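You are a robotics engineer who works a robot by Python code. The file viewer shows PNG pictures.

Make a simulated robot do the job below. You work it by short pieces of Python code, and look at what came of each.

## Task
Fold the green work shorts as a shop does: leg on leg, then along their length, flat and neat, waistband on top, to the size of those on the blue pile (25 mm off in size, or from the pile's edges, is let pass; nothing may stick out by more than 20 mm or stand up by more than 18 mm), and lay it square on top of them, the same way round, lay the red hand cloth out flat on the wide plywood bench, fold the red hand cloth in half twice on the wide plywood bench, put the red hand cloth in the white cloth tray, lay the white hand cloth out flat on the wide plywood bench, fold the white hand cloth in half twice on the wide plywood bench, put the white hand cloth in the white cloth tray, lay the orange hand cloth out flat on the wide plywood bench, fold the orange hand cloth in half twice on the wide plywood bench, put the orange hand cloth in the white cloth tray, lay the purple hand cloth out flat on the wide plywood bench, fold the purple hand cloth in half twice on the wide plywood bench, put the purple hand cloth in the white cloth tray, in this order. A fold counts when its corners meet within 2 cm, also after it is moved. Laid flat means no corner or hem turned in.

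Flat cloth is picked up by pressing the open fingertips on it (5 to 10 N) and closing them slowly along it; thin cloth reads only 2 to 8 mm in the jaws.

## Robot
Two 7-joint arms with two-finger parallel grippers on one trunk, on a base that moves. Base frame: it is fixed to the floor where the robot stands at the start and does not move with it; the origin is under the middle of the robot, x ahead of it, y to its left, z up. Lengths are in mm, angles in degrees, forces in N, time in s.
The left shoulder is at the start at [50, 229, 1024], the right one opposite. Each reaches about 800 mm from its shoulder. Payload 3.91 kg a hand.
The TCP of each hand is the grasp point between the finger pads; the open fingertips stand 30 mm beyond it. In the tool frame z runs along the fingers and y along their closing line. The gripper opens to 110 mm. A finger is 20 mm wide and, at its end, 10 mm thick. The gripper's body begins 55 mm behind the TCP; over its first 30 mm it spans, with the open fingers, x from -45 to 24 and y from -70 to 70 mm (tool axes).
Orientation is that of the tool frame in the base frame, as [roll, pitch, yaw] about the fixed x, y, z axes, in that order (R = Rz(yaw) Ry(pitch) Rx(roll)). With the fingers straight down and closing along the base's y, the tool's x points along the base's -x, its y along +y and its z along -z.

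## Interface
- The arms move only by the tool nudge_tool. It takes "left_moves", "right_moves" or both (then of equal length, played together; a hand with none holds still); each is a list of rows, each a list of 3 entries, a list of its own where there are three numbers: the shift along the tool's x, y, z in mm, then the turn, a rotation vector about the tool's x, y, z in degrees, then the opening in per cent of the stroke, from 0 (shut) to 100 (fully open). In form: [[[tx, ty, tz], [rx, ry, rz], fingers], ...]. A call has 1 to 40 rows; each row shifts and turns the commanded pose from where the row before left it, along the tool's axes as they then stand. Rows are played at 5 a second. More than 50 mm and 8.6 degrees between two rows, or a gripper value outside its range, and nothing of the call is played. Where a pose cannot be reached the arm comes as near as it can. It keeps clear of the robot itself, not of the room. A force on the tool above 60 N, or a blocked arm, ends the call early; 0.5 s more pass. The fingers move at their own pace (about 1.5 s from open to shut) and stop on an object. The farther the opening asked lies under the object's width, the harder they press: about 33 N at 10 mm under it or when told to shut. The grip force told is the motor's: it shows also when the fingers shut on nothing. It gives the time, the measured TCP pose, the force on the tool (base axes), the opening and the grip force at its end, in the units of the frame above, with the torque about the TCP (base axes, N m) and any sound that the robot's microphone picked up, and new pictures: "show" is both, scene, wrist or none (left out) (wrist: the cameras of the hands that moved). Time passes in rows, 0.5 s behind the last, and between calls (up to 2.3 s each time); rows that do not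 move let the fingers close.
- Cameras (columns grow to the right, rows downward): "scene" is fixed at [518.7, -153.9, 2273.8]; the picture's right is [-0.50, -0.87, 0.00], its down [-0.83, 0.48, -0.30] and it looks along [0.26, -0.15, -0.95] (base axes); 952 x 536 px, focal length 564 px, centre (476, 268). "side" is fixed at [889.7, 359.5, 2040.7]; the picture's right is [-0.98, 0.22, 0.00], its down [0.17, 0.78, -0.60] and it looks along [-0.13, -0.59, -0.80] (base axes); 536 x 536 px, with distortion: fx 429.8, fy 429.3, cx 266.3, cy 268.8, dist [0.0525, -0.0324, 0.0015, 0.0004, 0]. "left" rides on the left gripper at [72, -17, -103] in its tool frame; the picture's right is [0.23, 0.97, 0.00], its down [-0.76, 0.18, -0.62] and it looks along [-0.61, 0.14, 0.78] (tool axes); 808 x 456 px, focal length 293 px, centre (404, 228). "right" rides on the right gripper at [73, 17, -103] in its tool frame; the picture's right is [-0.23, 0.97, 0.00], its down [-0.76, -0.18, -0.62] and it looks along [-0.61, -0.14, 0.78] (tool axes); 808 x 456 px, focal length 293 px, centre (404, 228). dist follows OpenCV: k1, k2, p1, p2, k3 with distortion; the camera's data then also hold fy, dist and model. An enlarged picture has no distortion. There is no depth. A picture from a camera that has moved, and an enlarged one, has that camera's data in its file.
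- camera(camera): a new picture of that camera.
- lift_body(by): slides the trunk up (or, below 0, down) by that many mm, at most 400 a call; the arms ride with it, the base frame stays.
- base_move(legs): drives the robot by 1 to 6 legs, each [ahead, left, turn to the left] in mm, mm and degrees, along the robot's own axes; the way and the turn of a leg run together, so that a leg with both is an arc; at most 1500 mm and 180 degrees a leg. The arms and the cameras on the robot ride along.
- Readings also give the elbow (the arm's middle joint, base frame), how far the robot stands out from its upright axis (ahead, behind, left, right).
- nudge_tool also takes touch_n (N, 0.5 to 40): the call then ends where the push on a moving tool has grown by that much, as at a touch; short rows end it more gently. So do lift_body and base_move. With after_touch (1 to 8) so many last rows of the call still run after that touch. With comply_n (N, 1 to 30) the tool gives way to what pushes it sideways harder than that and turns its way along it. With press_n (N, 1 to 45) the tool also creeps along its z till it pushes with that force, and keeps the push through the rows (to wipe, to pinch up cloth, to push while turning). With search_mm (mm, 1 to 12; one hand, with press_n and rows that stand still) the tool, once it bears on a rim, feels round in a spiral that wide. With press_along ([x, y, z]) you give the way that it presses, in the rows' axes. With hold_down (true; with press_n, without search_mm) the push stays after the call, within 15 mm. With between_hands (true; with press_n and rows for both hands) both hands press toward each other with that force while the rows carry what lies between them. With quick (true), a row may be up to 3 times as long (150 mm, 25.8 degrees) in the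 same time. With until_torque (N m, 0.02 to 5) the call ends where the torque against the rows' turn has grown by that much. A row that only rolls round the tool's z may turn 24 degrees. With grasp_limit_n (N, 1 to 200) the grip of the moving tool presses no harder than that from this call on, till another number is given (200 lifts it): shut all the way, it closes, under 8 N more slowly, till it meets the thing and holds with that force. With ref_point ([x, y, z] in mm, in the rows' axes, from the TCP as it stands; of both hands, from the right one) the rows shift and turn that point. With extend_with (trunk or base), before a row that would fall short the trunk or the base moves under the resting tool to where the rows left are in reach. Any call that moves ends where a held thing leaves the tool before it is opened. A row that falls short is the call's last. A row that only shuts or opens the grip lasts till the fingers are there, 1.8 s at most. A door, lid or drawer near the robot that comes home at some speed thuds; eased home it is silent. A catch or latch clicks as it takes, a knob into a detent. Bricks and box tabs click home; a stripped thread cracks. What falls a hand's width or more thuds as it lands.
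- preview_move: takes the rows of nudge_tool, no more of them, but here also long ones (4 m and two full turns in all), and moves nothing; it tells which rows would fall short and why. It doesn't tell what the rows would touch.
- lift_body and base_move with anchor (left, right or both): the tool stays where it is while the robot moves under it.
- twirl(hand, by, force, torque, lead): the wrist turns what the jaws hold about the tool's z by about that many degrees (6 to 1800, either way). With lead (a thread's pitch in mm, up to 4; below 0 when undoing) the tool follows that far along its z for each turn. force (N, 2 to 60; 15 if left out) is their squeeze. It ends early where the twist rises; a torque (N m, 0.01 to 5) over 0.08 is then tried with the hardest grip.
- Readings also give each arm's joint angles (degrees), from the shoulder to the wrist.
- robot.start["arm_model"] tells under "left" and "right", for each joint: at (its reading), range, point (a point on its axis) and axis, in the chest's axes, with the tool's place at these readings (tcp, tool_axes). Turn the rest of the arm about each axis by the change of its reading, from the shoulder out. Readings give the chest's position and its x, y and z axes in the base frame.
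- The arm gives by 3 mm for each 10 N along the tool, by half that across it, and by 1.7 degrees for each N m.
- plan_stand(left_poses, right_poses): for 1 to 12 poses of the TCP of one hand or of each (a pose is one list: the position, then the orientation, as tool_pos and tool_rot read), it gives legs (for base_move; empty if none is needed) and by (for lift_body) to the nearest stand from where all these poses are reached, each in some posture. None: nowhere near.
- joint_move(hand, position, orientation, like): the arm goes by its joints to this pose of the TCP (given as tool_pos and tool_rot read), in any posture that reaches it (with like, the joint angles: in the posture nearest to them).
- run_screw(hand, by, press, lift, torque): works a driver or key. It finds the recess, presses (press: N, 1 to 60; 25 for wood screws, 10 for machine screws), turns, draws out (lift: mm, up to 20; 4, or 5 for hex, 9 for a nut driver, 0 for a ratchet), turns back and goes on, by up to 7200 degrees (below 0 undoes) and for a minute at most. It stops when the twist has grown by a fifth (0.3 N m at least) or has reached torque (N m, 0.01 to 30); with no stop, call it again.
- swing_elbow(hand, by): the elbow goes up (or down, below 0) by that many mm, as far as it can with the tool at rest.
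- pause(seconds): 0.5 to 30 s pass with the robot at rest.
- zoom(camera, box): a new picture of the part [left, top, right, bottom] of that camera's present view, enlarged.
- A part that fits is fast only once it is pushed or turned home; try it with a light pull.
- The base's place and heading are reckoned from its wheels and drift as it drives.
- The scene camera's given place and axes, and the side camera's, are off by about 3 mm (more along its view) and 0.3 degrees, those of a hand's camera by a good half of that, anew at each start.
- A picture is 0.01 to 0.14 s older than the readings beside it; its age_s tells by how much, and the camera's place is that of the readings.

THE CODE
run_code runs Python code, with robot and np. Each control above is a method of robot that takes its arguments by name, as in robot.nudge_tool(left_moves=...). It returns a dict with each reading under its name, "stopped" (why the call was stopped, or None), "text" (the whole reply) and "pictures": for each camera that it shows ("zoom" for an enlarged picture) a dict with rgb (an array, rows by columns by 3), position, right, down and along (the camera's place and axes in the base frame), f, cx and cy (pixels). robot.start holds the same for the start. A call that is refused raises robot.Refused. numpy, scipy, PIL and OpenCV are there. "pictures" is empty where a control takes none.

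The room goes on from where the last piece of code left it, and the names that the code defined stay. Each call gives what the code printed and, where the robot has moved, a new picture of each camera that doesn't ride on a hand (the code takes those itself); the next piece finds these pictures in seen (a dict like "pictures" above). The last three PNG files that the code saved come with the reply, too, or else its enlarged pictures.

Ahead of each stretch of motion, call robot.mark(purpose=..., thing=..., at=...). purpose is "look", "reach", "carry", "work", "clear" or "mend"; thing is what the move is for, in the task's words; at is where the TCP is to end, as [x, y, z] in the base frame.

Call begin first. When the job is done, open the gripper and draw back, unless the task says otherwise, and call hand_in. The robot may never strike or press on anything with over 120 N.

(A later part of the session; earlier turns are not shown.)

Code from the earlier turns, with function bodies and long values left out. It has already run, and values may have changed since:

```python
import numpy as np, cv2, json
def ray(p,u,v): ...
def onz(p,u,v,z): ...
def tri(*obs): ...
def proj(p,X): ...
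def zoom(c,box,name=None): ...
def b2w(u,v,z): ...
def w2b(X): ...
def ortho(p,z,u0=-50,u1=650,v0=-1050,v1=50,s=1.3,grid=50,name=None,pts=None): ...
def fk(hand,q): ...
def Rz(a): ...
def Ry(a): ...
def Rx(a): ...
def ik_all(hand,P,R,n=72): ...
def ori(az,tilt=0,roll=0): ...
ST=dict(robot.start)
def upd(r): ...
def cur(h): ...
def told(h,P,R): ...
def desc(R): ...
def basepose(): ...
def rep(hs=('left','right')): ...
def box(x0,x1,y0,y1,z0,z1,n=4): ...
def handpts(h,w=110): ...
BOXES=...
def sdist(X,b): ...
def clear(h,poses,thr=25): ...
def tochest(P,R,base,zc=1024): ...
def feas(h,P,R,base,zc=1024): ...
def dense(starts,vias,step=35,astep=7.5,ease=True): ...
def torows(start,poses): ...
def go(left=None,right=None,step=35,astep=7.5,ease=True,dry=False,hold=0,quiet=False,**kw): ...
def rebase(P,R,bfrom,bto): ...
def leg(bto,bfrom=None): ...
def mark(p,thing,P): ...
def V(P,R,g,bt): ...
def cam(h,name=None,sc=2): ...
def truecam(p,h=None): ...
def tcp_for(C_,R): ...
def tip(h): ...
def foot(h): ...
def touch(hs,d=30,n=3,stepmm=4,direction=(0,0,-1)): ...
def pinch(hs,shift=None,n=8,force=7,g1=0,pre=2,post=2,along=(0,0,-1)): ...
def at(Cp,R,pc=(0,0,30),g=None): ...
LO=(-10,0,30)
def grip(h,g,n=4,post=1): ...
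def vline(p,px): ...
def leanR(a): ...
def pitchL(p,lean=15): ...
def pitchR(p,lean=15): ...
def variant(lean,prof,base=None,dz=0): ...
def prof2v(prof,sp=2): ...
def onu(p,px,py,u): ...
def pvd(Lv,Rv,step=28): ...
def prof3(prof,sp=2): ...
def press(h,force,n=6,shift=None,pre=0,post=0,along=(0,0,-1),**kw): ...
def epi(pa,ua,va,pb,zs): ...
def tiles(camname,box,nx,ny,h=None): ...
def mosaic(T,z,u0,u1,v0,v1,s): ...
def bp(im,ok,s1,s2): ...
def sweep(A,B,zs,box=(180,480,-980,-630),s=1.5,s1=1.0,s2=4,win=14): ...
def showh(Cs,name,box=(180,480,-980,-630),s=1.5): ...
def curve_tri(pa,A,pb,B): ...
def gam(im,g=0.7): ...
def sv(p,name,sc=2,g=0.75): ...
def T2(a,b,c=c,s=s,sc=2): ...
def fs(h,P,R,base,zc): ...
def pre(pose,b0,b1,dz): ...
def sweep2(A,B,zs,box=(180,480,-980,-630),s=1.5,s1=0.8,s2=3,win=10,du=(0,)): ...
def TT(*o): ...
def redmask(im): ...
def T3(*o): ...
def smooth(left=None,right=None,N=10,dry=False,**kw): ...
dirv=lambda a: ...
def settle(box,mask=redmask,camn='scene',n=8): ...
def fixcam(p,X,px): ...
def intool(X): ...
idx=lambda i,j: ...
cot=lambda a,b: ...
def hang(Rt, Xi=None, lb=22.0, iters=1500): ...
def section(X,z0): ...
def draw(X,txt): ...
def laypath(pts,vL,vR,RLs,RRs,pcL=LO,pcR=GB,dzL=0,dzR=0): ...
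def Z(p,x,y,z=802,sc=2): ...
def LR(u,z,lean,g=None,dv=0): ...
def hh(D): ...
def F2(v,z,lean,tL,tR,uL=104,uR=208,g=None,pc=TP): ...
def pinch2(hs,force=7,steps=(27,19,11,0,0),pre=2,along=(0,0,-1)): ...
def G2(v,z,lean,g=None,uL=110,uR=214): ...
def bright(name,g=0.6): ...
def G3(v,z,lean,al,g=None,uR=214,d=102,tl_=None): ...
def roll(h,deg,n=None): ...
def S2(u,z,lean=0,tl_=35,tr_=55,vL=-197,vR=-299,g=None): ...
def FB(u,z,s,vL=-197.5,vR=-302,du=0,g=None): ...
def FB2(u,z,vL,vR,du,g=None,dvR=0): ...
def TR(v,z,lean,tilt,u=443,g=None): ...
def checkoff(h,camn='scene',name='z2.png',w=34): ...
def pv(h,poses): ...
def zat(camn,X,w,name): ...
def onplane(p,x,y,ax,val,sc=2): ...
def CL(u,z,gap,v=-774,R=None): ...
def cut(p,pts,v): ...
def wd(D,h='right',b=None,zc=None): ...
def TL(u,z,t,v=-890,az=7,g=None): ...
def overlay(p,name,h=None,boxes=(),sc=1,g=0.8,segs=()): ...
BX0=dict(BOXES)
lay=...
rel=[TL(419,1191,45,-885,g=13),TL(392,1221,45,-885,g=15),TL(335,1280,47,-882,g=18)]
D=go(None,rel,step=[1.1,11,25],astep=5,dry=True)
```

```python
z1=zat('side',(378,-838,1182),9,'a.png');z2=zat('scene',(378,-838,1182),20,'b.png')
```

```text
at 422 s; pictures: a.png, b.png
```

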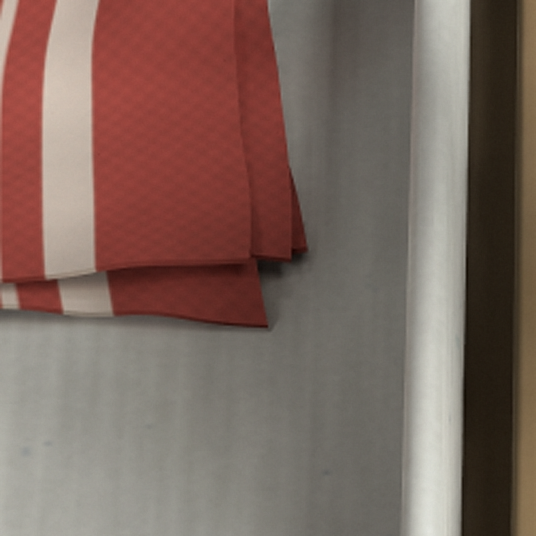

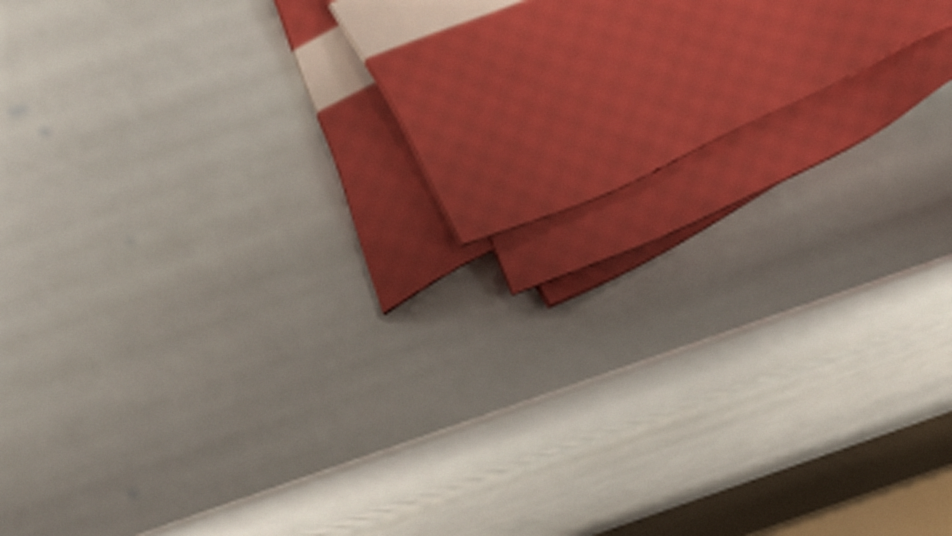

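```python
C=np.array([T3((z1,*a,1),(z2,*b_,1))[0] for a,b_ in[((252,259),(463,242)),((291,259),(513,293)),((309,249),(549,305)),((268,326),(384,313))]]);print(C)
print(np.linalg.norm(C[:,None]-C[None],axis=2).round(1))
zs=zoom('scene',[300,185,430,300],'a.png');zd=zoom('side',[130,285,232,387],'b.png')
```

```text
[[ 380.7 -836.3 1185.6]
 [ 373.5 -841.7 1180.8]
 [ 370.4 -845.8 1180. ]
 [ 377.8 -825.7 1177.7]]
[[ 0.  10.2 15.1 13.5]
 [10.2  0.   5.2 16.9]
 [15.1  5.2  0.  21.5]
 [13.5 16.9 21.5  0. ]]
at 422 s; pictures: a.png, b.png
```

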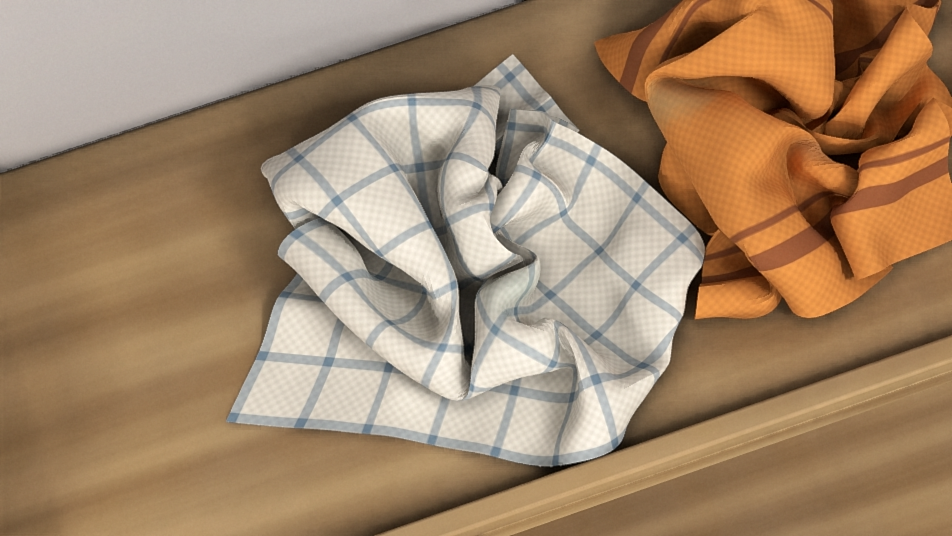

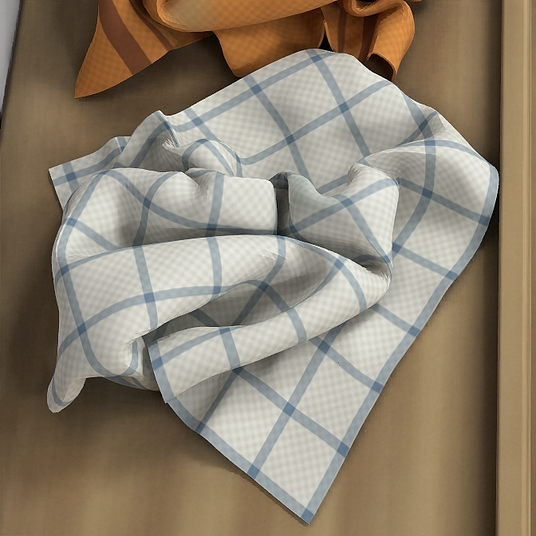

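```python
Rn=ori(0,11,90);PC=(0,-37.5,30)
hv=[at((385,-865,1265),ori(3,28,90),PC,62),at((376,-848,1225),ori(0,14,90),PC,68),at((374.5,-847,1192),Rn,PC,68)]
D=go(None,hv,step=[25,20,14],astep=6.5,dry=True);print(wd(D))
```

```text
rows 9 {'right': {('fing', 'trayF'): (19, 8), ('fing', 'lip'): (21, 8), ('fing', 'trayfloor'): (20, 8)}}
every row is in reach
[477, 498, 517, 532, 541, 552, 551, 550, 549]
at 422 s; pictures: scene, side
```

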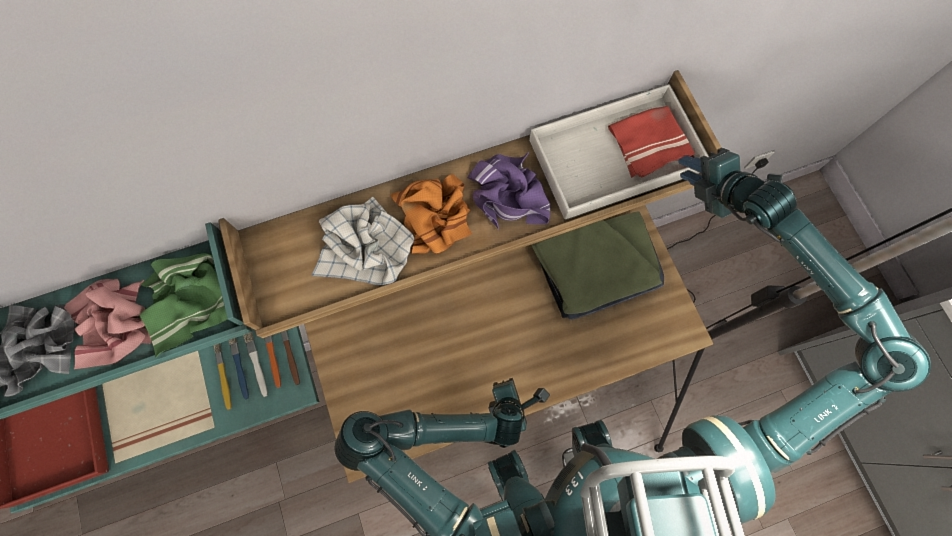

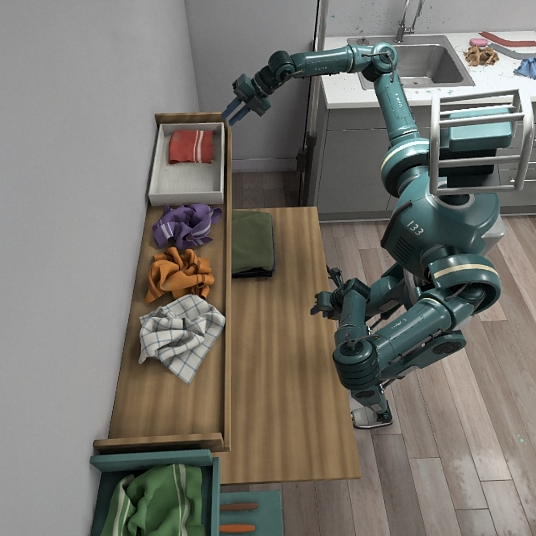

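```python
mark('mend','red hand cloth',hv[-1][0])
r=go(None,hv,step=[25,20,14],astep=6.5)
z1=zat('side',(378,-845,1188),13,'a.png');z2=zat('scene',(378,-845,1188),28,'b.png');pr=cam('right','c.png');P_,R_=cur('right');print(P_+R_@PC)
```

```text
{"right joints allow a turn about the tool's z of": [60.0, -280.0]}
t 424.6 stopped None base [-257.7 -516.5    0.4] chest z 1199.7
  right [ 332.  -847.  1214.5] [-0. 11. 90.] w 74.6 gf 0.0 F [-0.1 -0.1 -0.3] q [-49. 146.  50.  60. -58.  84. 106.] elb [   6. -904. 1364.]
[ 374.6 -847.  1192.2]
at 425 s; pictures: scene, side, a.png, b.png, c.png
```

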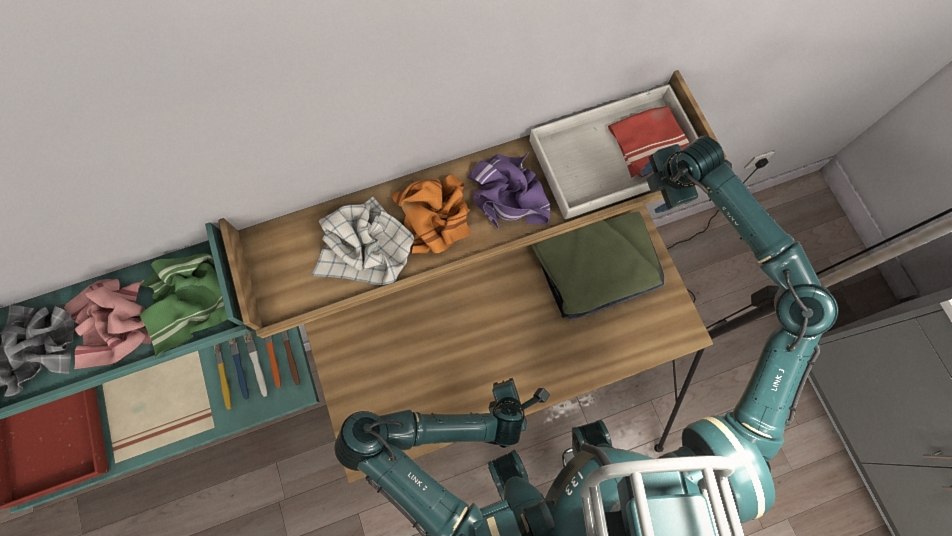

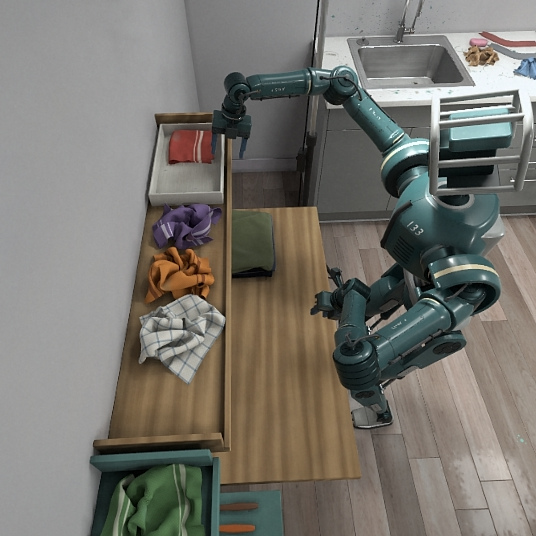

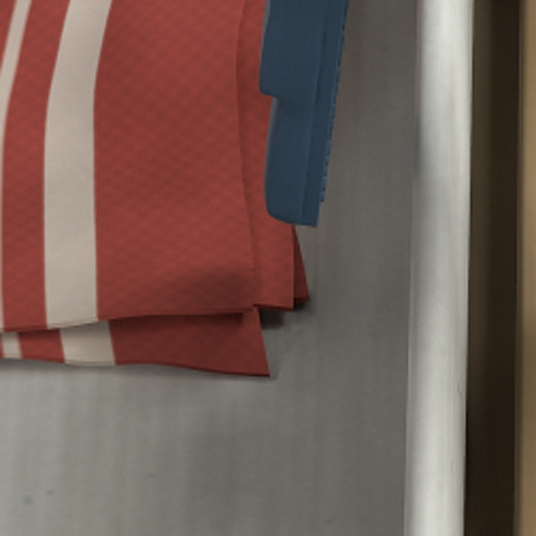

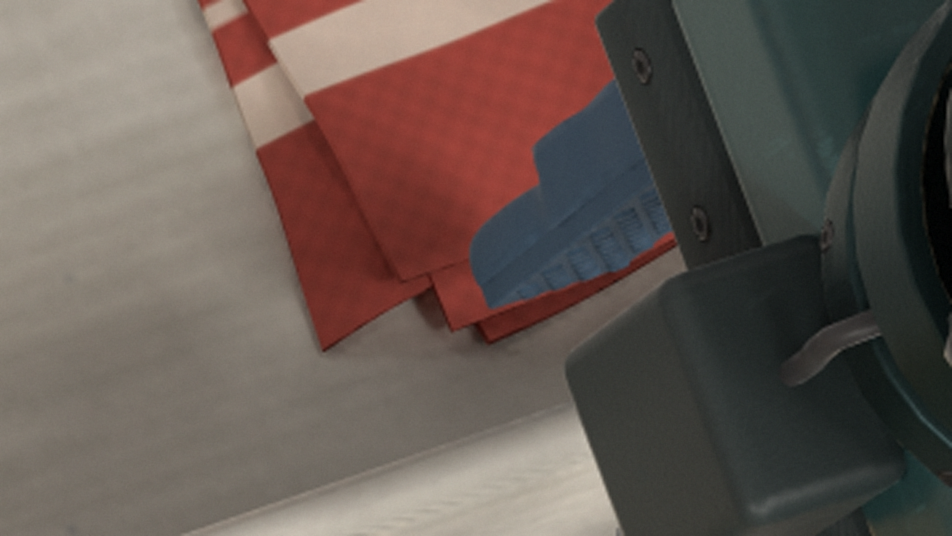

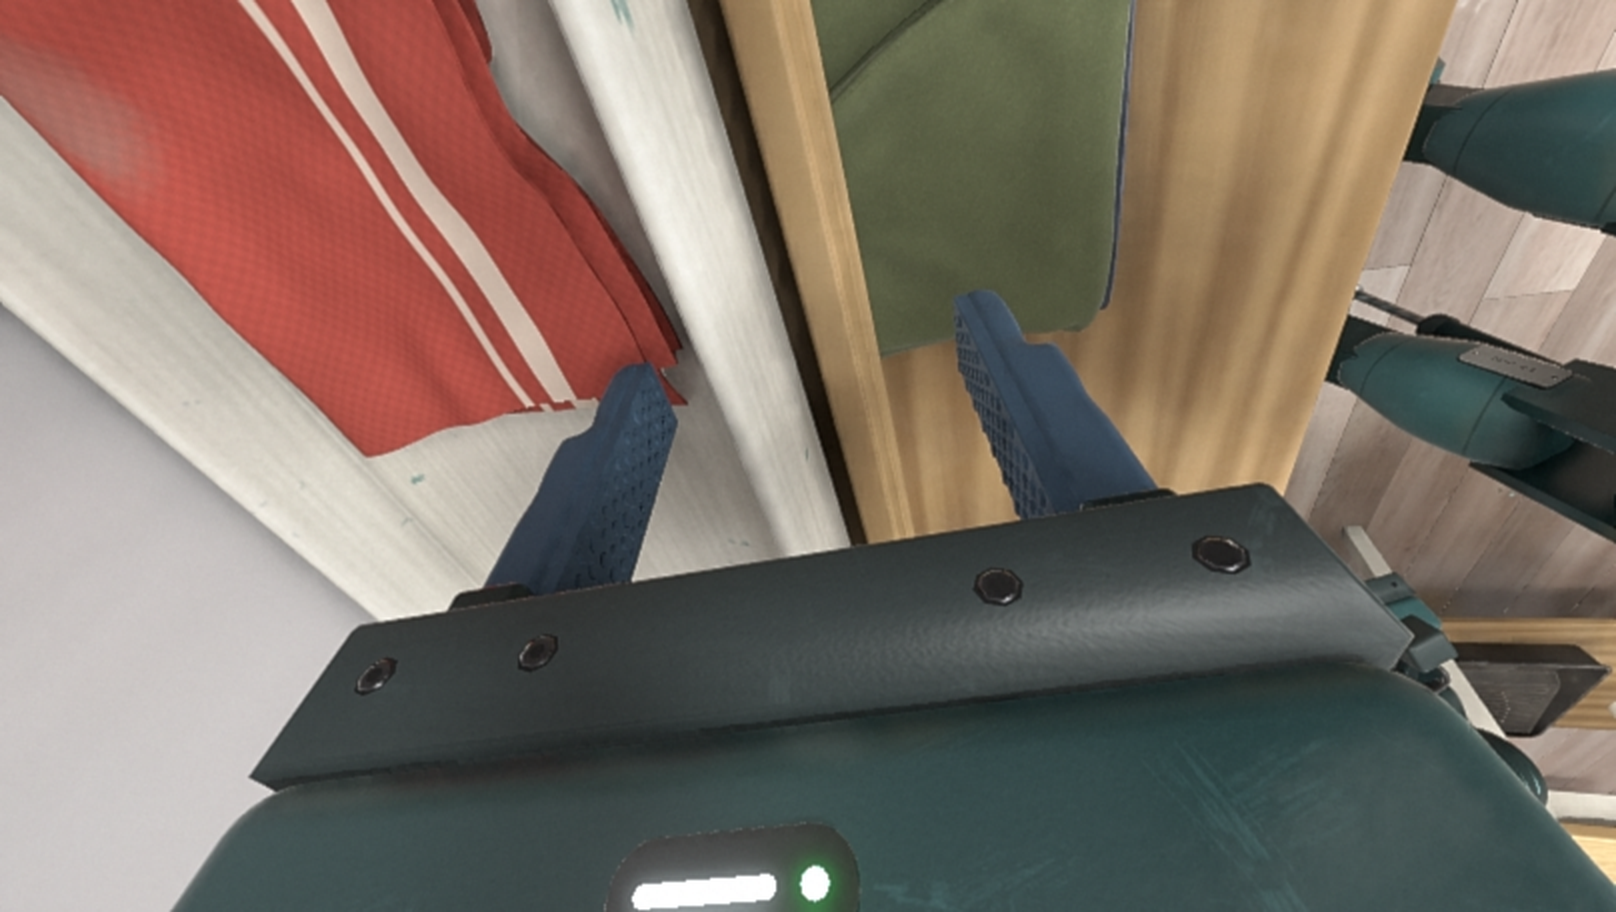

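```python
print('finger pad-left corner',T3((z1,317,227,1),(z2,492,308,1)))
print('l3',T3((z1,311,298,1),(z2,489,343,1)),'l2',T3((z1,294,308,1),(z2,453,331,1)))
prt=truecam(pr,'right');print('hand: l3',Z(prt,682,350,1175),'l4',Z(prt,688,405,1174),'finger',onplane(prt,677,418,1,-837))
```

```text
finger pad-left corner (array([ 366.6, -837.4, 1203.3]), [0.2, 0.2])
l3 (array([ 370.3, -845.9, 1179.9]), [0.1, 0.1]) l2 (array([ 373.3, -841.8, 1180.8]), [0.2, 0.2])
hand: l3 [ 377.2 -848.2 1175. ] l4 [ 383.3 -828.5 1174. ] finger [ 376.2 -837.  1193.1]
at 425 s; pictures: none, as the robot has not moved
```

```python
mark('mend','red hand cloth',at((378.5,-838,1170),Rn,PC)[0])
r=go(None,[at((375.5,-848,1178),Rn,PC,68)],step=8,quiet=True)
r=touch('right',d=16,n=2.5,stepmm=2);rep(['right']);P_,R_=cur('right');print(P_+R_@PC)
r=press('right',3.5,n=5,shift=(3,10,0),pre=1,post=1);rep(['right']);P_,R_=cur('right');print(P_+R_@PC)
z1=zat('side',(378,-845,1188),13,'a.png');z2=zat('scene',(378,-845,1188),28,'b.png');pr=cam('right','c.png')
```

```text
{"right joints allow a turn about the tool's z of": [60.0, -280.0]}
t 427.6 stopped stopped in row 8 (right hand): the force on the tool changed by as much as was asked; the commanded pose now lies on the row's line, as far along as the tool got base [-257.7 -516.5    0.4] chest z 1199.7
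  right [ 332.4 -847.6 1189.3] [ 0.1 11.1 90. ] w 74.7 gf 0.0 F [-0.1 -0.2  0.7] q [-50. 145.  48.  63. -58.  81. 107.] elb [   5. -911. 1357.]
[ 374.9 -847.6 1167.1]
right low edge [ 341.2 -828.5 1159.2] {}
t 429.3 stopped None base [-257.7 -516.5    0.4] chest z 1199.7
  right [ 335.2 -838.4 1188.6] [-1.1 11.4 89. ] w 74.7 gf 0.0 F [-0.6 -1.   3.3] q [-51. 146.  48.  63. -58.  80. 108.] elb [   8. -905. 1358.]
[ 377.9 -838.6 1166.6]
at 429 s; pictures: scene, side, a.png, b.png, c.png
```

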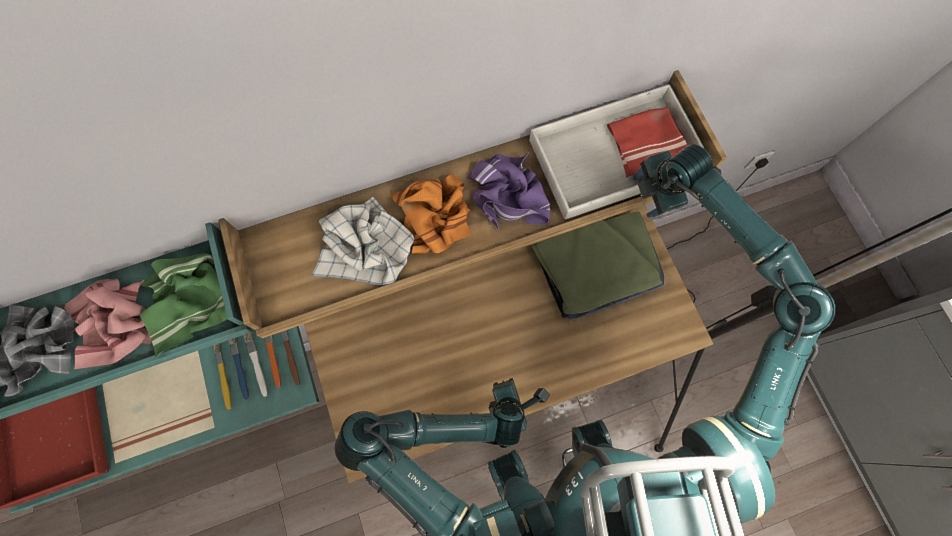

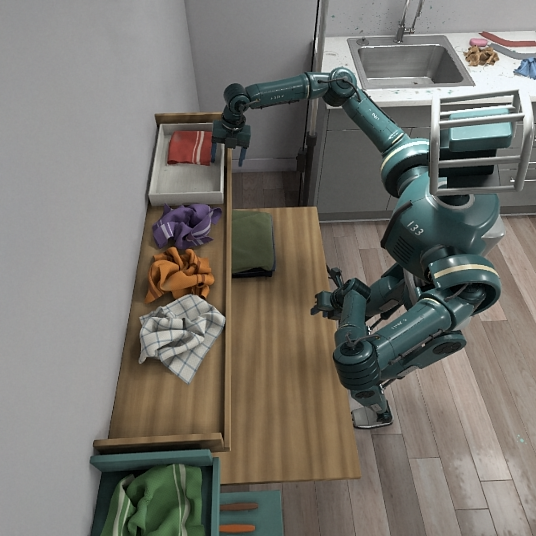

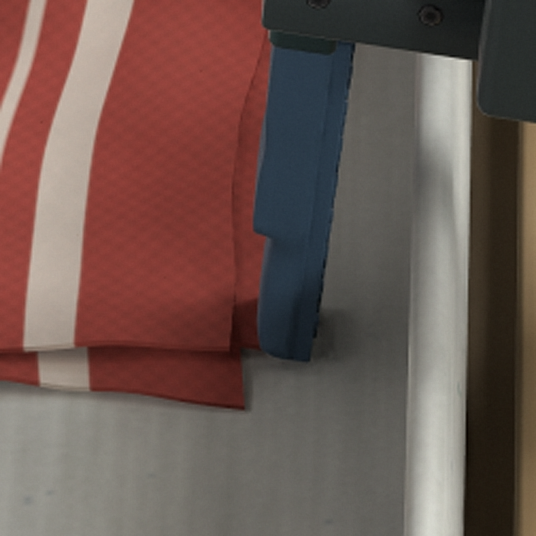

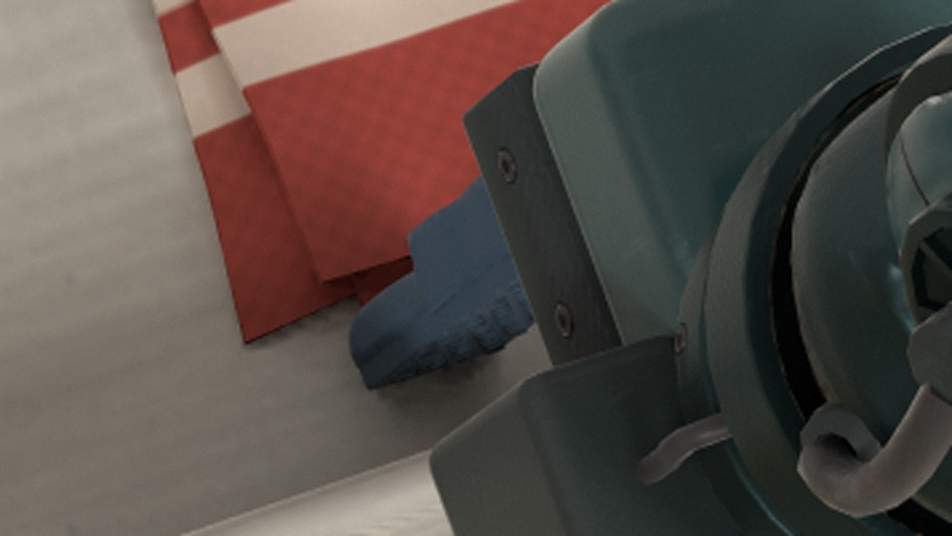

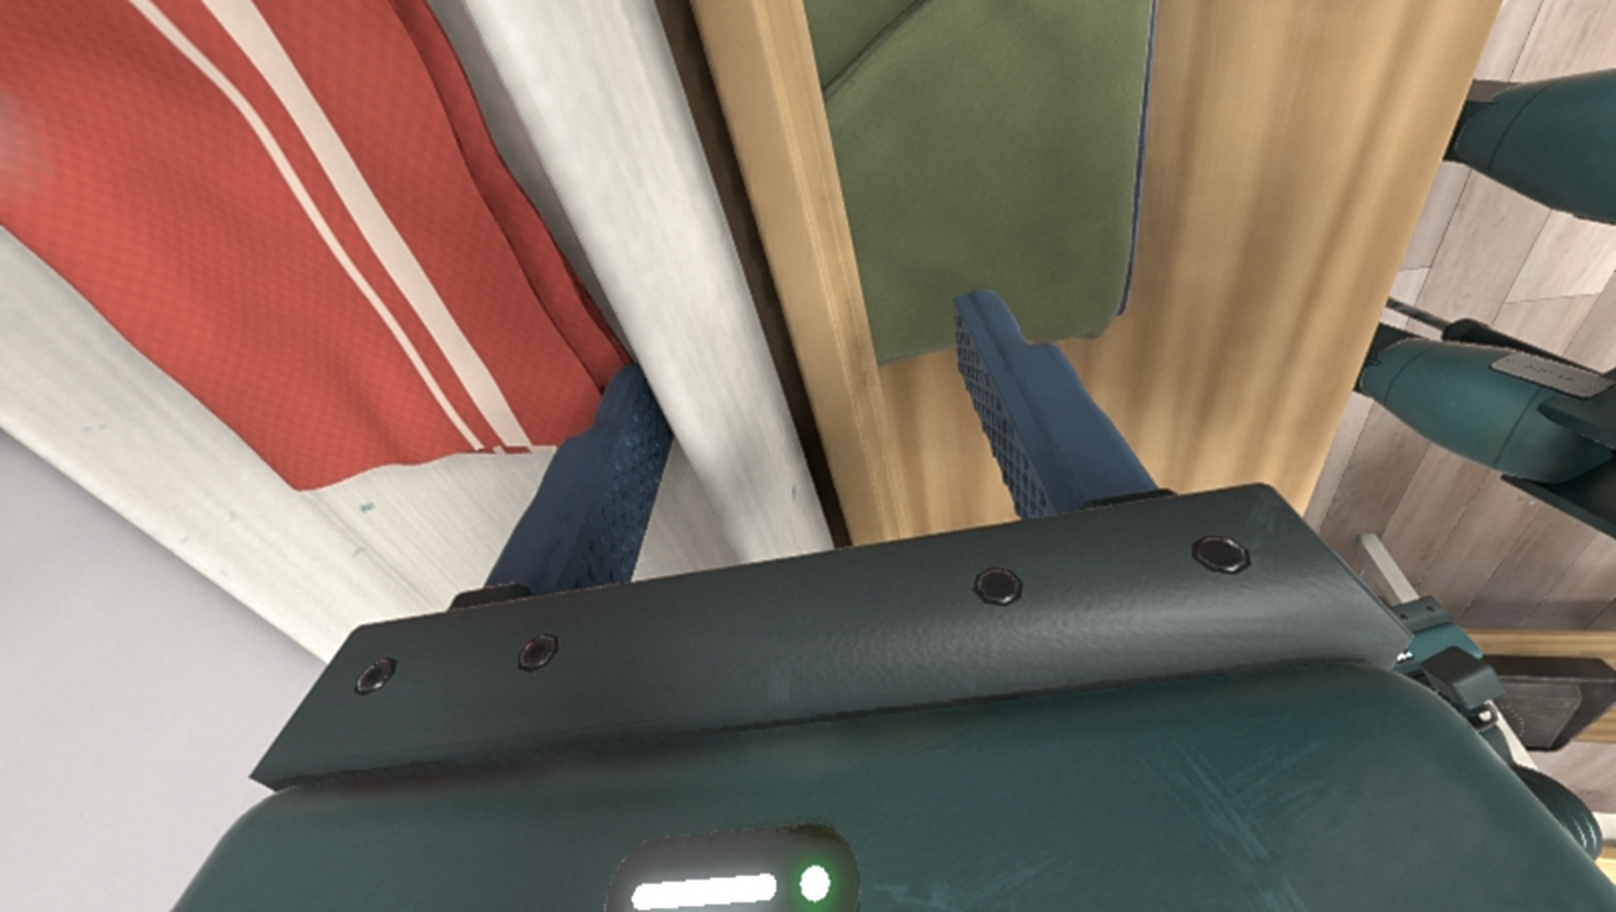

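```python
R2=Rz(-11)@Rx(-2.3)@ori(0,30)
hv=[at((378,-839,1200),Rn,PC,68),at((380,-840,1240),ori(0,14,82),PC,60),at((385,-836,1245),ori(-5,22,45),LO,30),at((389,-834,1222),Rz(-10)@Rx(-2)@ori(0,29,6),LO,24),at((389.5,-834,1187),R2,LO,24)]
D=go(None,hv,step=[14,20,20,15,14],astep=8.2,dry=True);print(wd(D))
```

```text
rows 17 {'right': {('fing', 'shelf'): (15, 0), ('fing', 'lip'): (16, 1), ('fing', 'trayF'): (14, 0), ('fing', 'trayfloor'): (-2, 0)}}
right hand would fall short: row 7, 8, 9 (row 7: joint 2 at its end (1 is at the shoulder); short by 5.0 mm and 3.0 degrees; another posture of the arm reaches the last pose; with extend_with the robot looks for a place from which the rows are in reach)
[542, 547, 553, 558, 562, 564, 571, 579, 581, 577, 571, 564, 555, 548, 542, 536, 533]
at 429 s; pictures: scene, side
```

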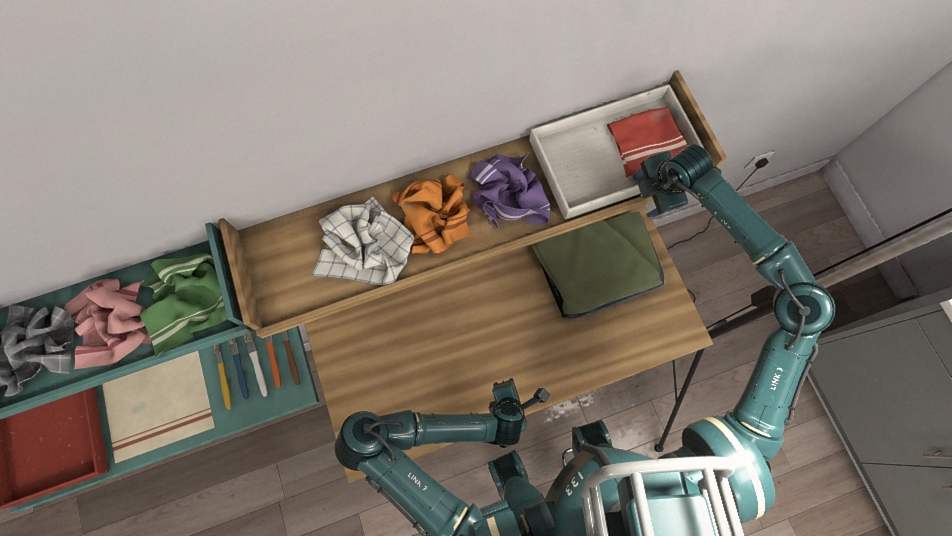

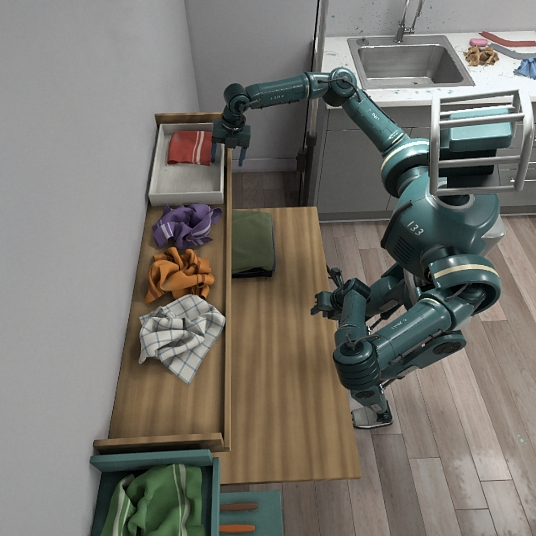

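```python
hv=[at((378,-839,1200),ori(0,13,90),PC,68),at((378,-841,1245),ori(0,23,80),PC,60),at((372,-838,1245),ori(-5,30,45),LO,30),at((386,-835,1222),Rz(-10)@Rx(-2)@ori(0,31,6),LO,24),at((389.5,-834,1187),R2,LO,24)]
D=go(None,hv,step=[14,20,20,15,14],astep=8.2,dry=True);print(wd(D))
t=robot.preview_move(right_moves=torows(cur('right'),D['right']))['text']
if 'every row' in t:
    mark('mend','red hand cloth',hv[-1][0])
    r=go(None,hv,step=[14,20,20,15,14],astep=8.2)
    z1=zat('side',(380,-835,1188),13,'a.png');z2=zat('scene',(380,-835,1188),28,'b.png');pr=cam('right','c.png');P_,R_=cur('right');print(P_+R_@LO)
```

```text
rows 17 {'right': {('fing', 'shelf'): (15, 0), ('fing', 'lip'): (15, 0), ('fing', 'trayF'): (14, 0), ('fing', 'trayfloor'): (-2, 0)}}
every row is in reach
[541, 543, 546, 539, 531, 529, 533, 537, 538, 541, 543, 542, 541, 539, 537, 534, 533]
{"right joints allow a turn about the tool's z of": [130.0, -210.0]}
t 433.0 stopped None base [-257.7 -516.5    0.4] chest z 1200.4
  right [ 383.9 -830.6 1215.5] [-15.   29.5  -4.8] w 27.2 gf 0.0 F [-0.1 -0.2  0.1] q [-53. 146.  57.  66. -78.  71.  37.] elb [  14. -904. 1352.]
[ 389.6 -833.  1184.5]
at 433 s; pictures: scene, side, a.png, b.png, c.png
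```

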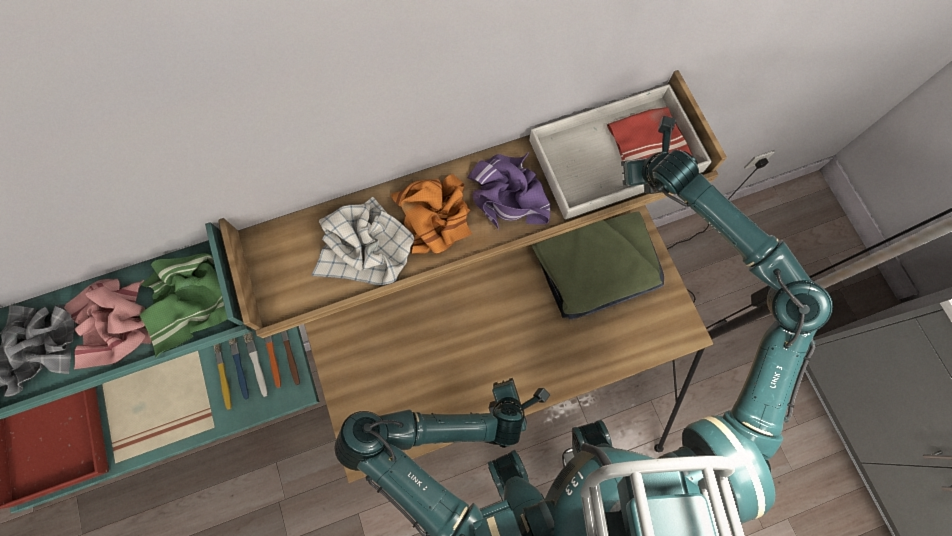

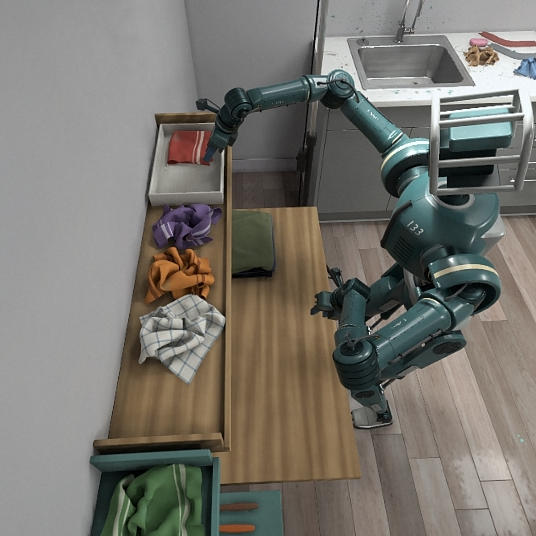

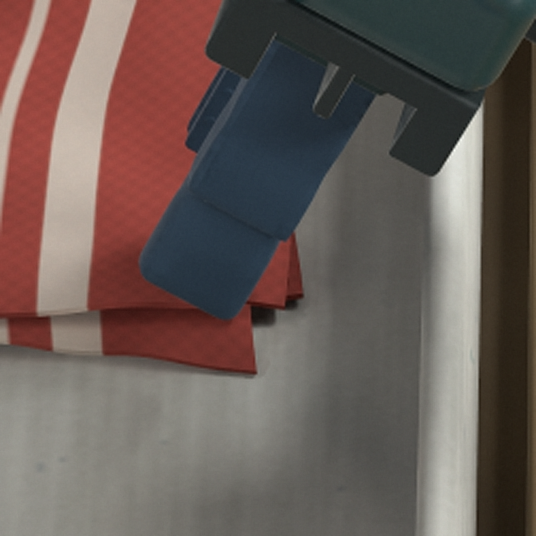

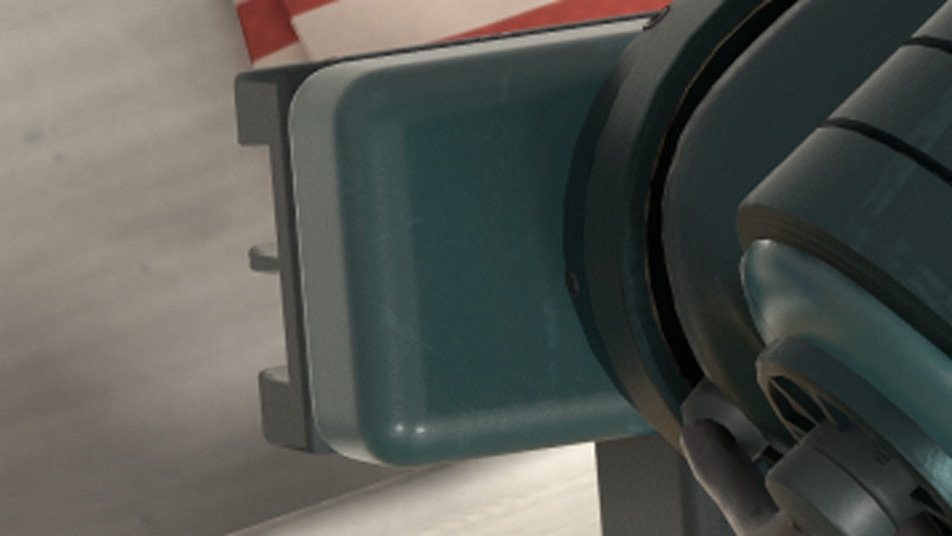

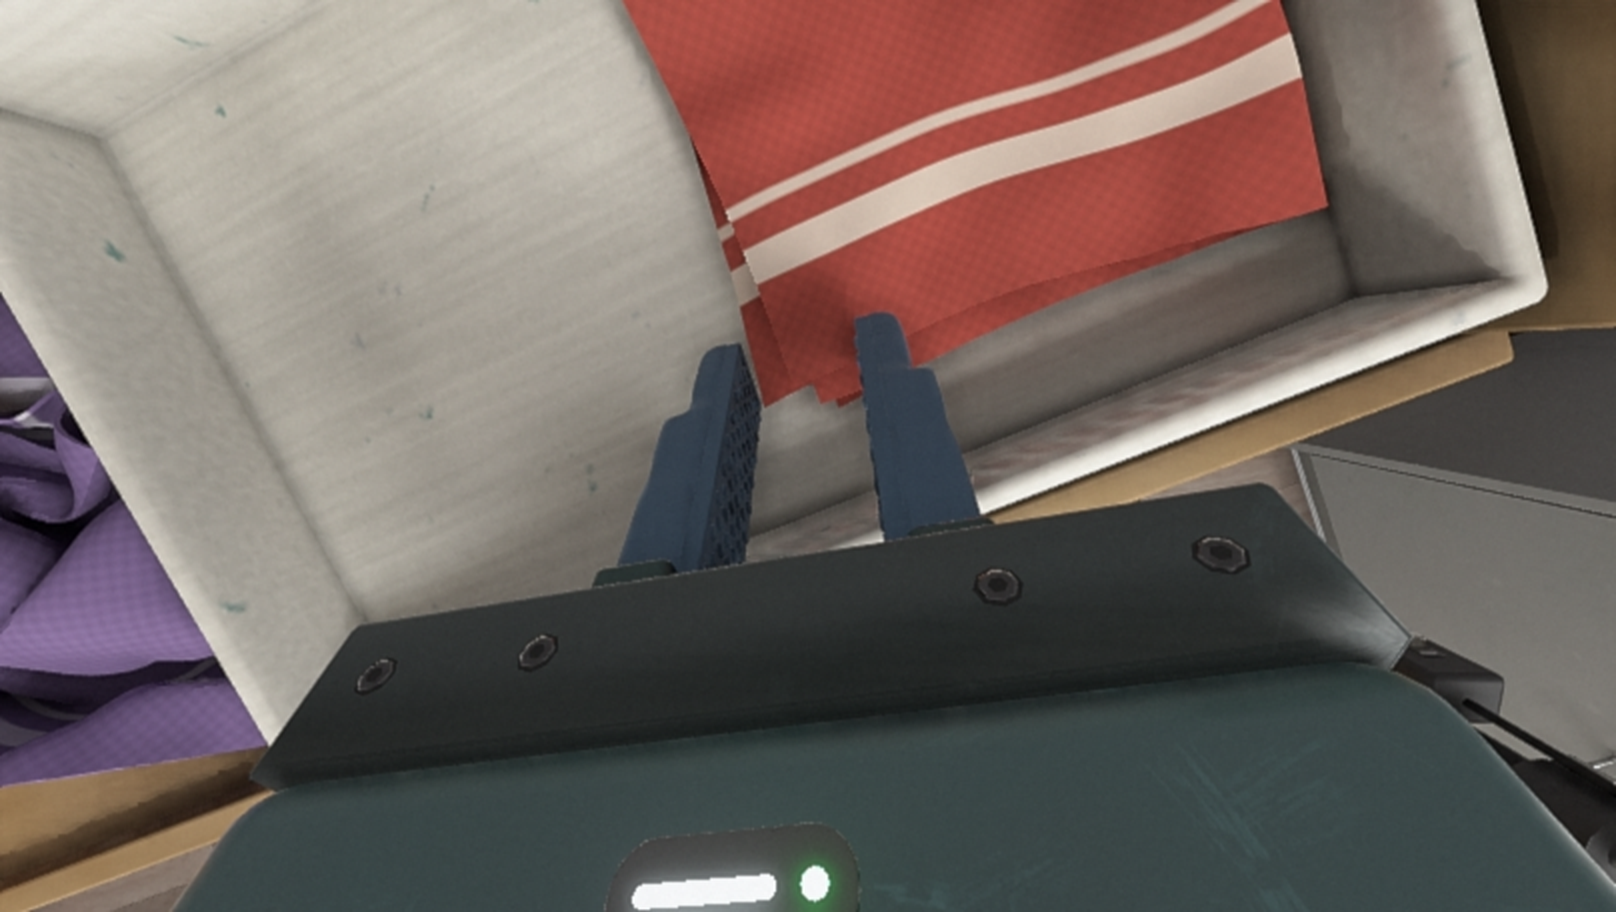

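```python
prt=truecam(pr,'right')
print('L4',Z(prt,764,405,1166),'L1',Z(prt,792,393,1173),'L2',Z(prt,821,403,1169),'L3',Z(prt,840,407,1168))
print('L1 hem',Z(prt,850,362,1173),Z(prt,915,332,1173),'L2 hem',Z(prt,860,392,1169),Z(prt,925,367,1169),'L4 hem',Z(prt,790,393,1166),'L4 left',Z(prt,740,305,1166),'L1 left',Z(prt,760,285,1173))
P_,R_=cur('right');hw=ST['right_gripper_width']/2
for s in(-1,1): print([(P_+R_@[-10,s*y,30]).round(1) for y in(hw,hw+10)])
print('side: finger low corner',Z(z1,229,321,1195,1),'L4',Z(z1,256,374,1177.7,1),'L2',Z(z1,285,307,1180.8,1),'L3',Z(z1,303,296,1180,1))
zz=zoom('right',[340,140,480,220],'a.png')
```

```text
L4 [ 390.6 -815.5 1166. ] L1 [ 390.8 -825.6 1173. ] L2 [ 384.8 -832.1 1169. ] L3 [ 381.6 -836.8 1168. ]
L1 hem [ 392.8 -844.4 1173. ] [ 393.6 -864.3 1173. ] L2 hem [ 383.5 -843.9 1169. ] [ 383.2 -864.  1169. ] L4 hem [ 391.  -824.3 1166. ] L4 left [ 420.5 -820.4 1166. ] L1 left [ 422.3 -828.8 1173. ]
[array([ 392.1, -819.7, 1183.9]), array([ 394. , -809.8, 1183.5])]
[array([ 387. , -846.3, 1185. ]), array([ 385.2, -856.2, 1185.5])]
side: finger low corner [ 386.  -811.1 1195. ] L4 [ 382.9 -816.6 1177.7] L2 [ 377.5 -832.5 1180.8] L3 [ 374.2 -836.6 1180. ]
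at 433 s; pictures: a.png
```

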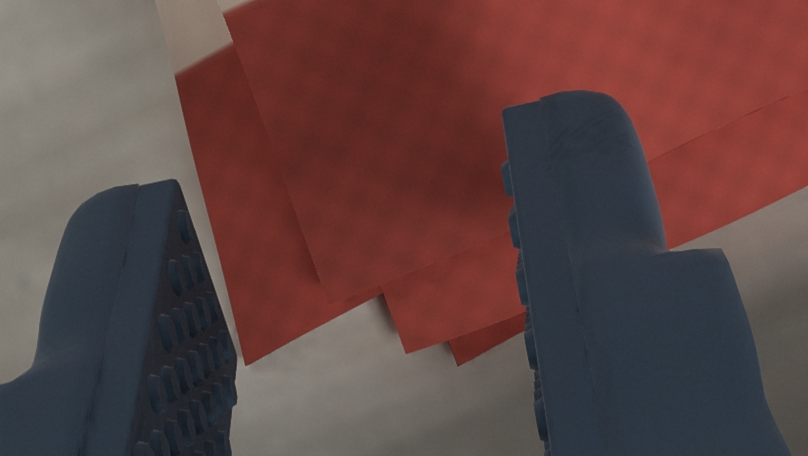

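```python
R2=Rz(-15)@Rx(-2.3)@ori(0,30)
mark('mend','red hand cloth',at((391,-836,1167),R2,LO)[0])
r=go(None,[at((391,-836,1174),R2,LO,24)],step=6,quiet=True)
r=touch('right',d=14,n=2.5,stepmm=2);P_,R_=cur('right');print(P_+R_@LO)
zz=zoom('right',[340,140,480,220],'b.png')
r=pinch2('right',force=5,steps=(20,16,12.5,12.5),pre=1)
z1=zat('side',(380,-835,1188),13,'a.png');zz=zoom('right',[340,140,480,220],'c.png')
```

```text
{"right joints allow a turn about the tool's z of": [130.0, -210.0]}
[ 390.9 -835.6 1168.8]
{'left_mean force': [-0.49, 0.16, -1.39], 'right_mean force': [0.39, -0.49, 4.69]}
t 441.6 stopped None base [-257.7 -516.5    0.4] chest z 1200.4
  right [ 384.9 -833.3 1199.4] [-19.   29.9  -4.9] w 13.9 gf 1.1 F [-0.6 -1.1  4.8] q [-53. 147.  54.  67. -79.  69.  43.] elb [  16. -902. 1351.]
right LO [ 390.6 -836.2 1168.4] tip [ 399.  -838.2 1173.4]
at 442 s; pictures: scene, side, b.png, a.png, c.png
```

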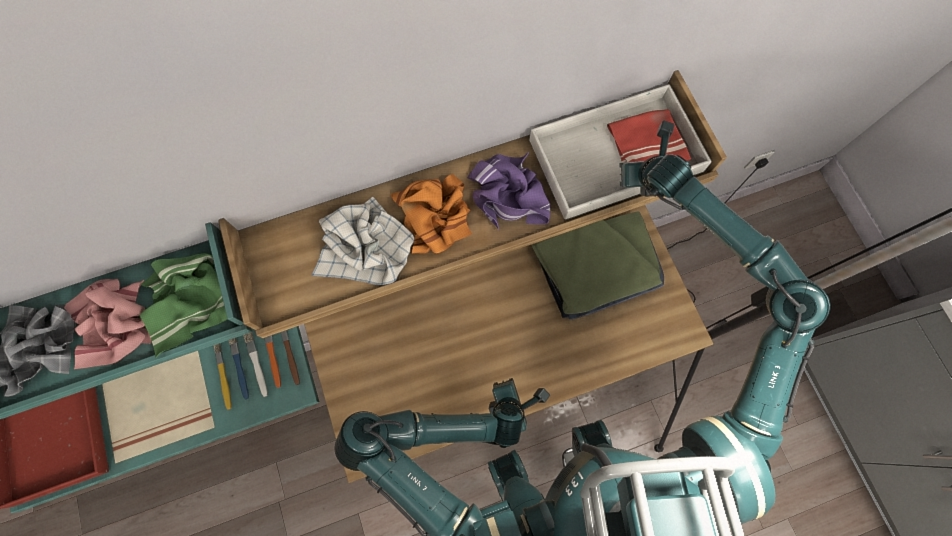

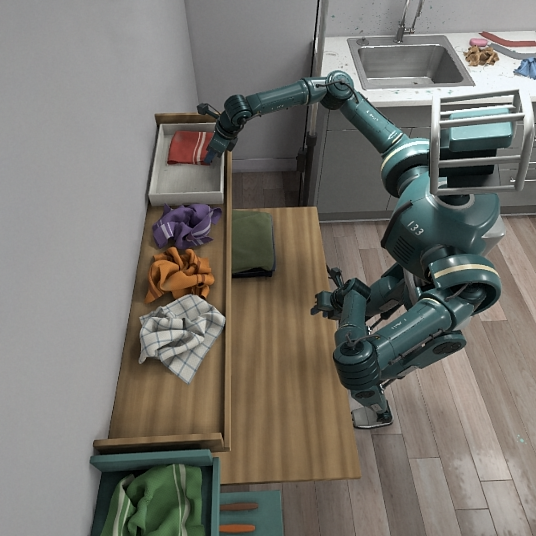

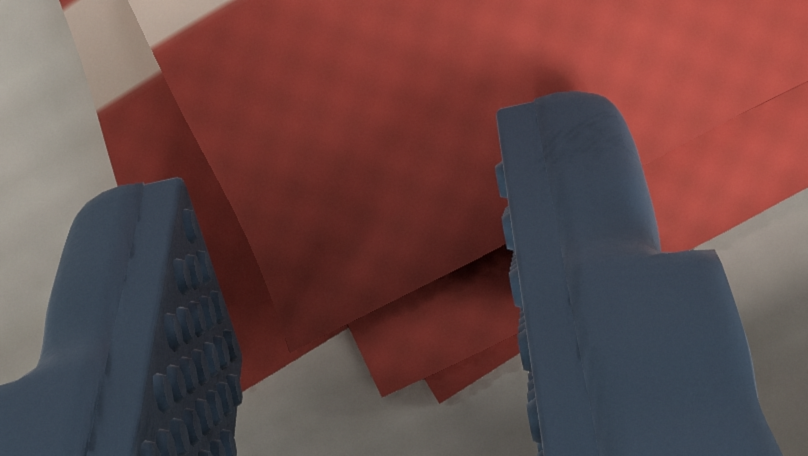

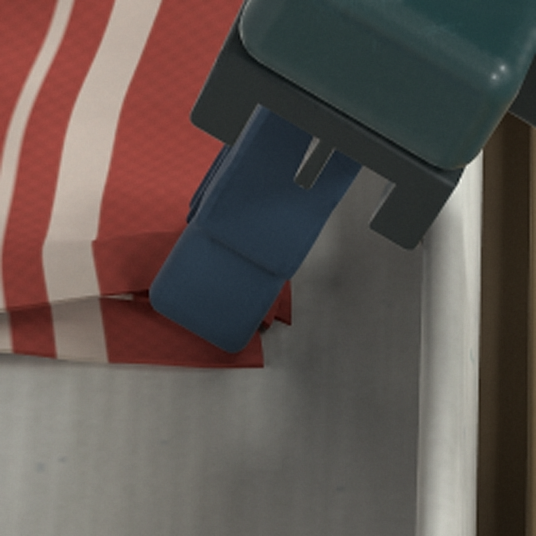

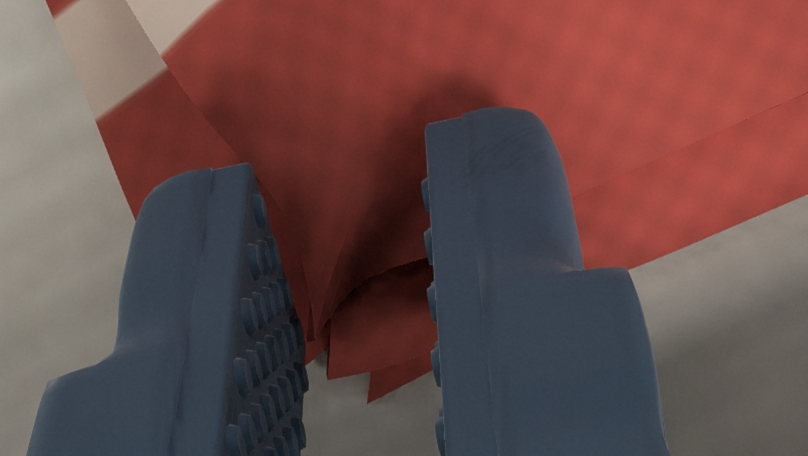

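```python
up=[at((391,-836,1186),R2,LO,13),at((372,-836,1235),Rz(-12)@ori(0,33),LO,16),at((320,-836,1270),Rz(-6)@ori(0,38),LO,22)]
mark('clear','red hand cloth',up[-1][0])
r=go(None,up,step=[8,20,28])
z1=zat('side',(380,-830,1182),9,'a.png');z2=zat('scene',(380,-830,1182),20,'b.png');z3=zat('side',(450,-870,1185),32,'c.png')
```

```text
{"right joints allow a turn about the tool's z of": [130.0, -210.0]}
t 443.7 stopped None base [-257.7 -516.5    0.4] chest z 1200.0
  right [ 309.4 -834.3 1295.9] [-5.5 38.3  0.3] w 23.6 gf 0.0 F [0.2 0.2 0.2] q [-38. 133.  59.  86. -82.  72.  41.] elb [ -59. -960. 1370.]
at 444 s; pictures: scene, side, a.png, b.png, c.png
```

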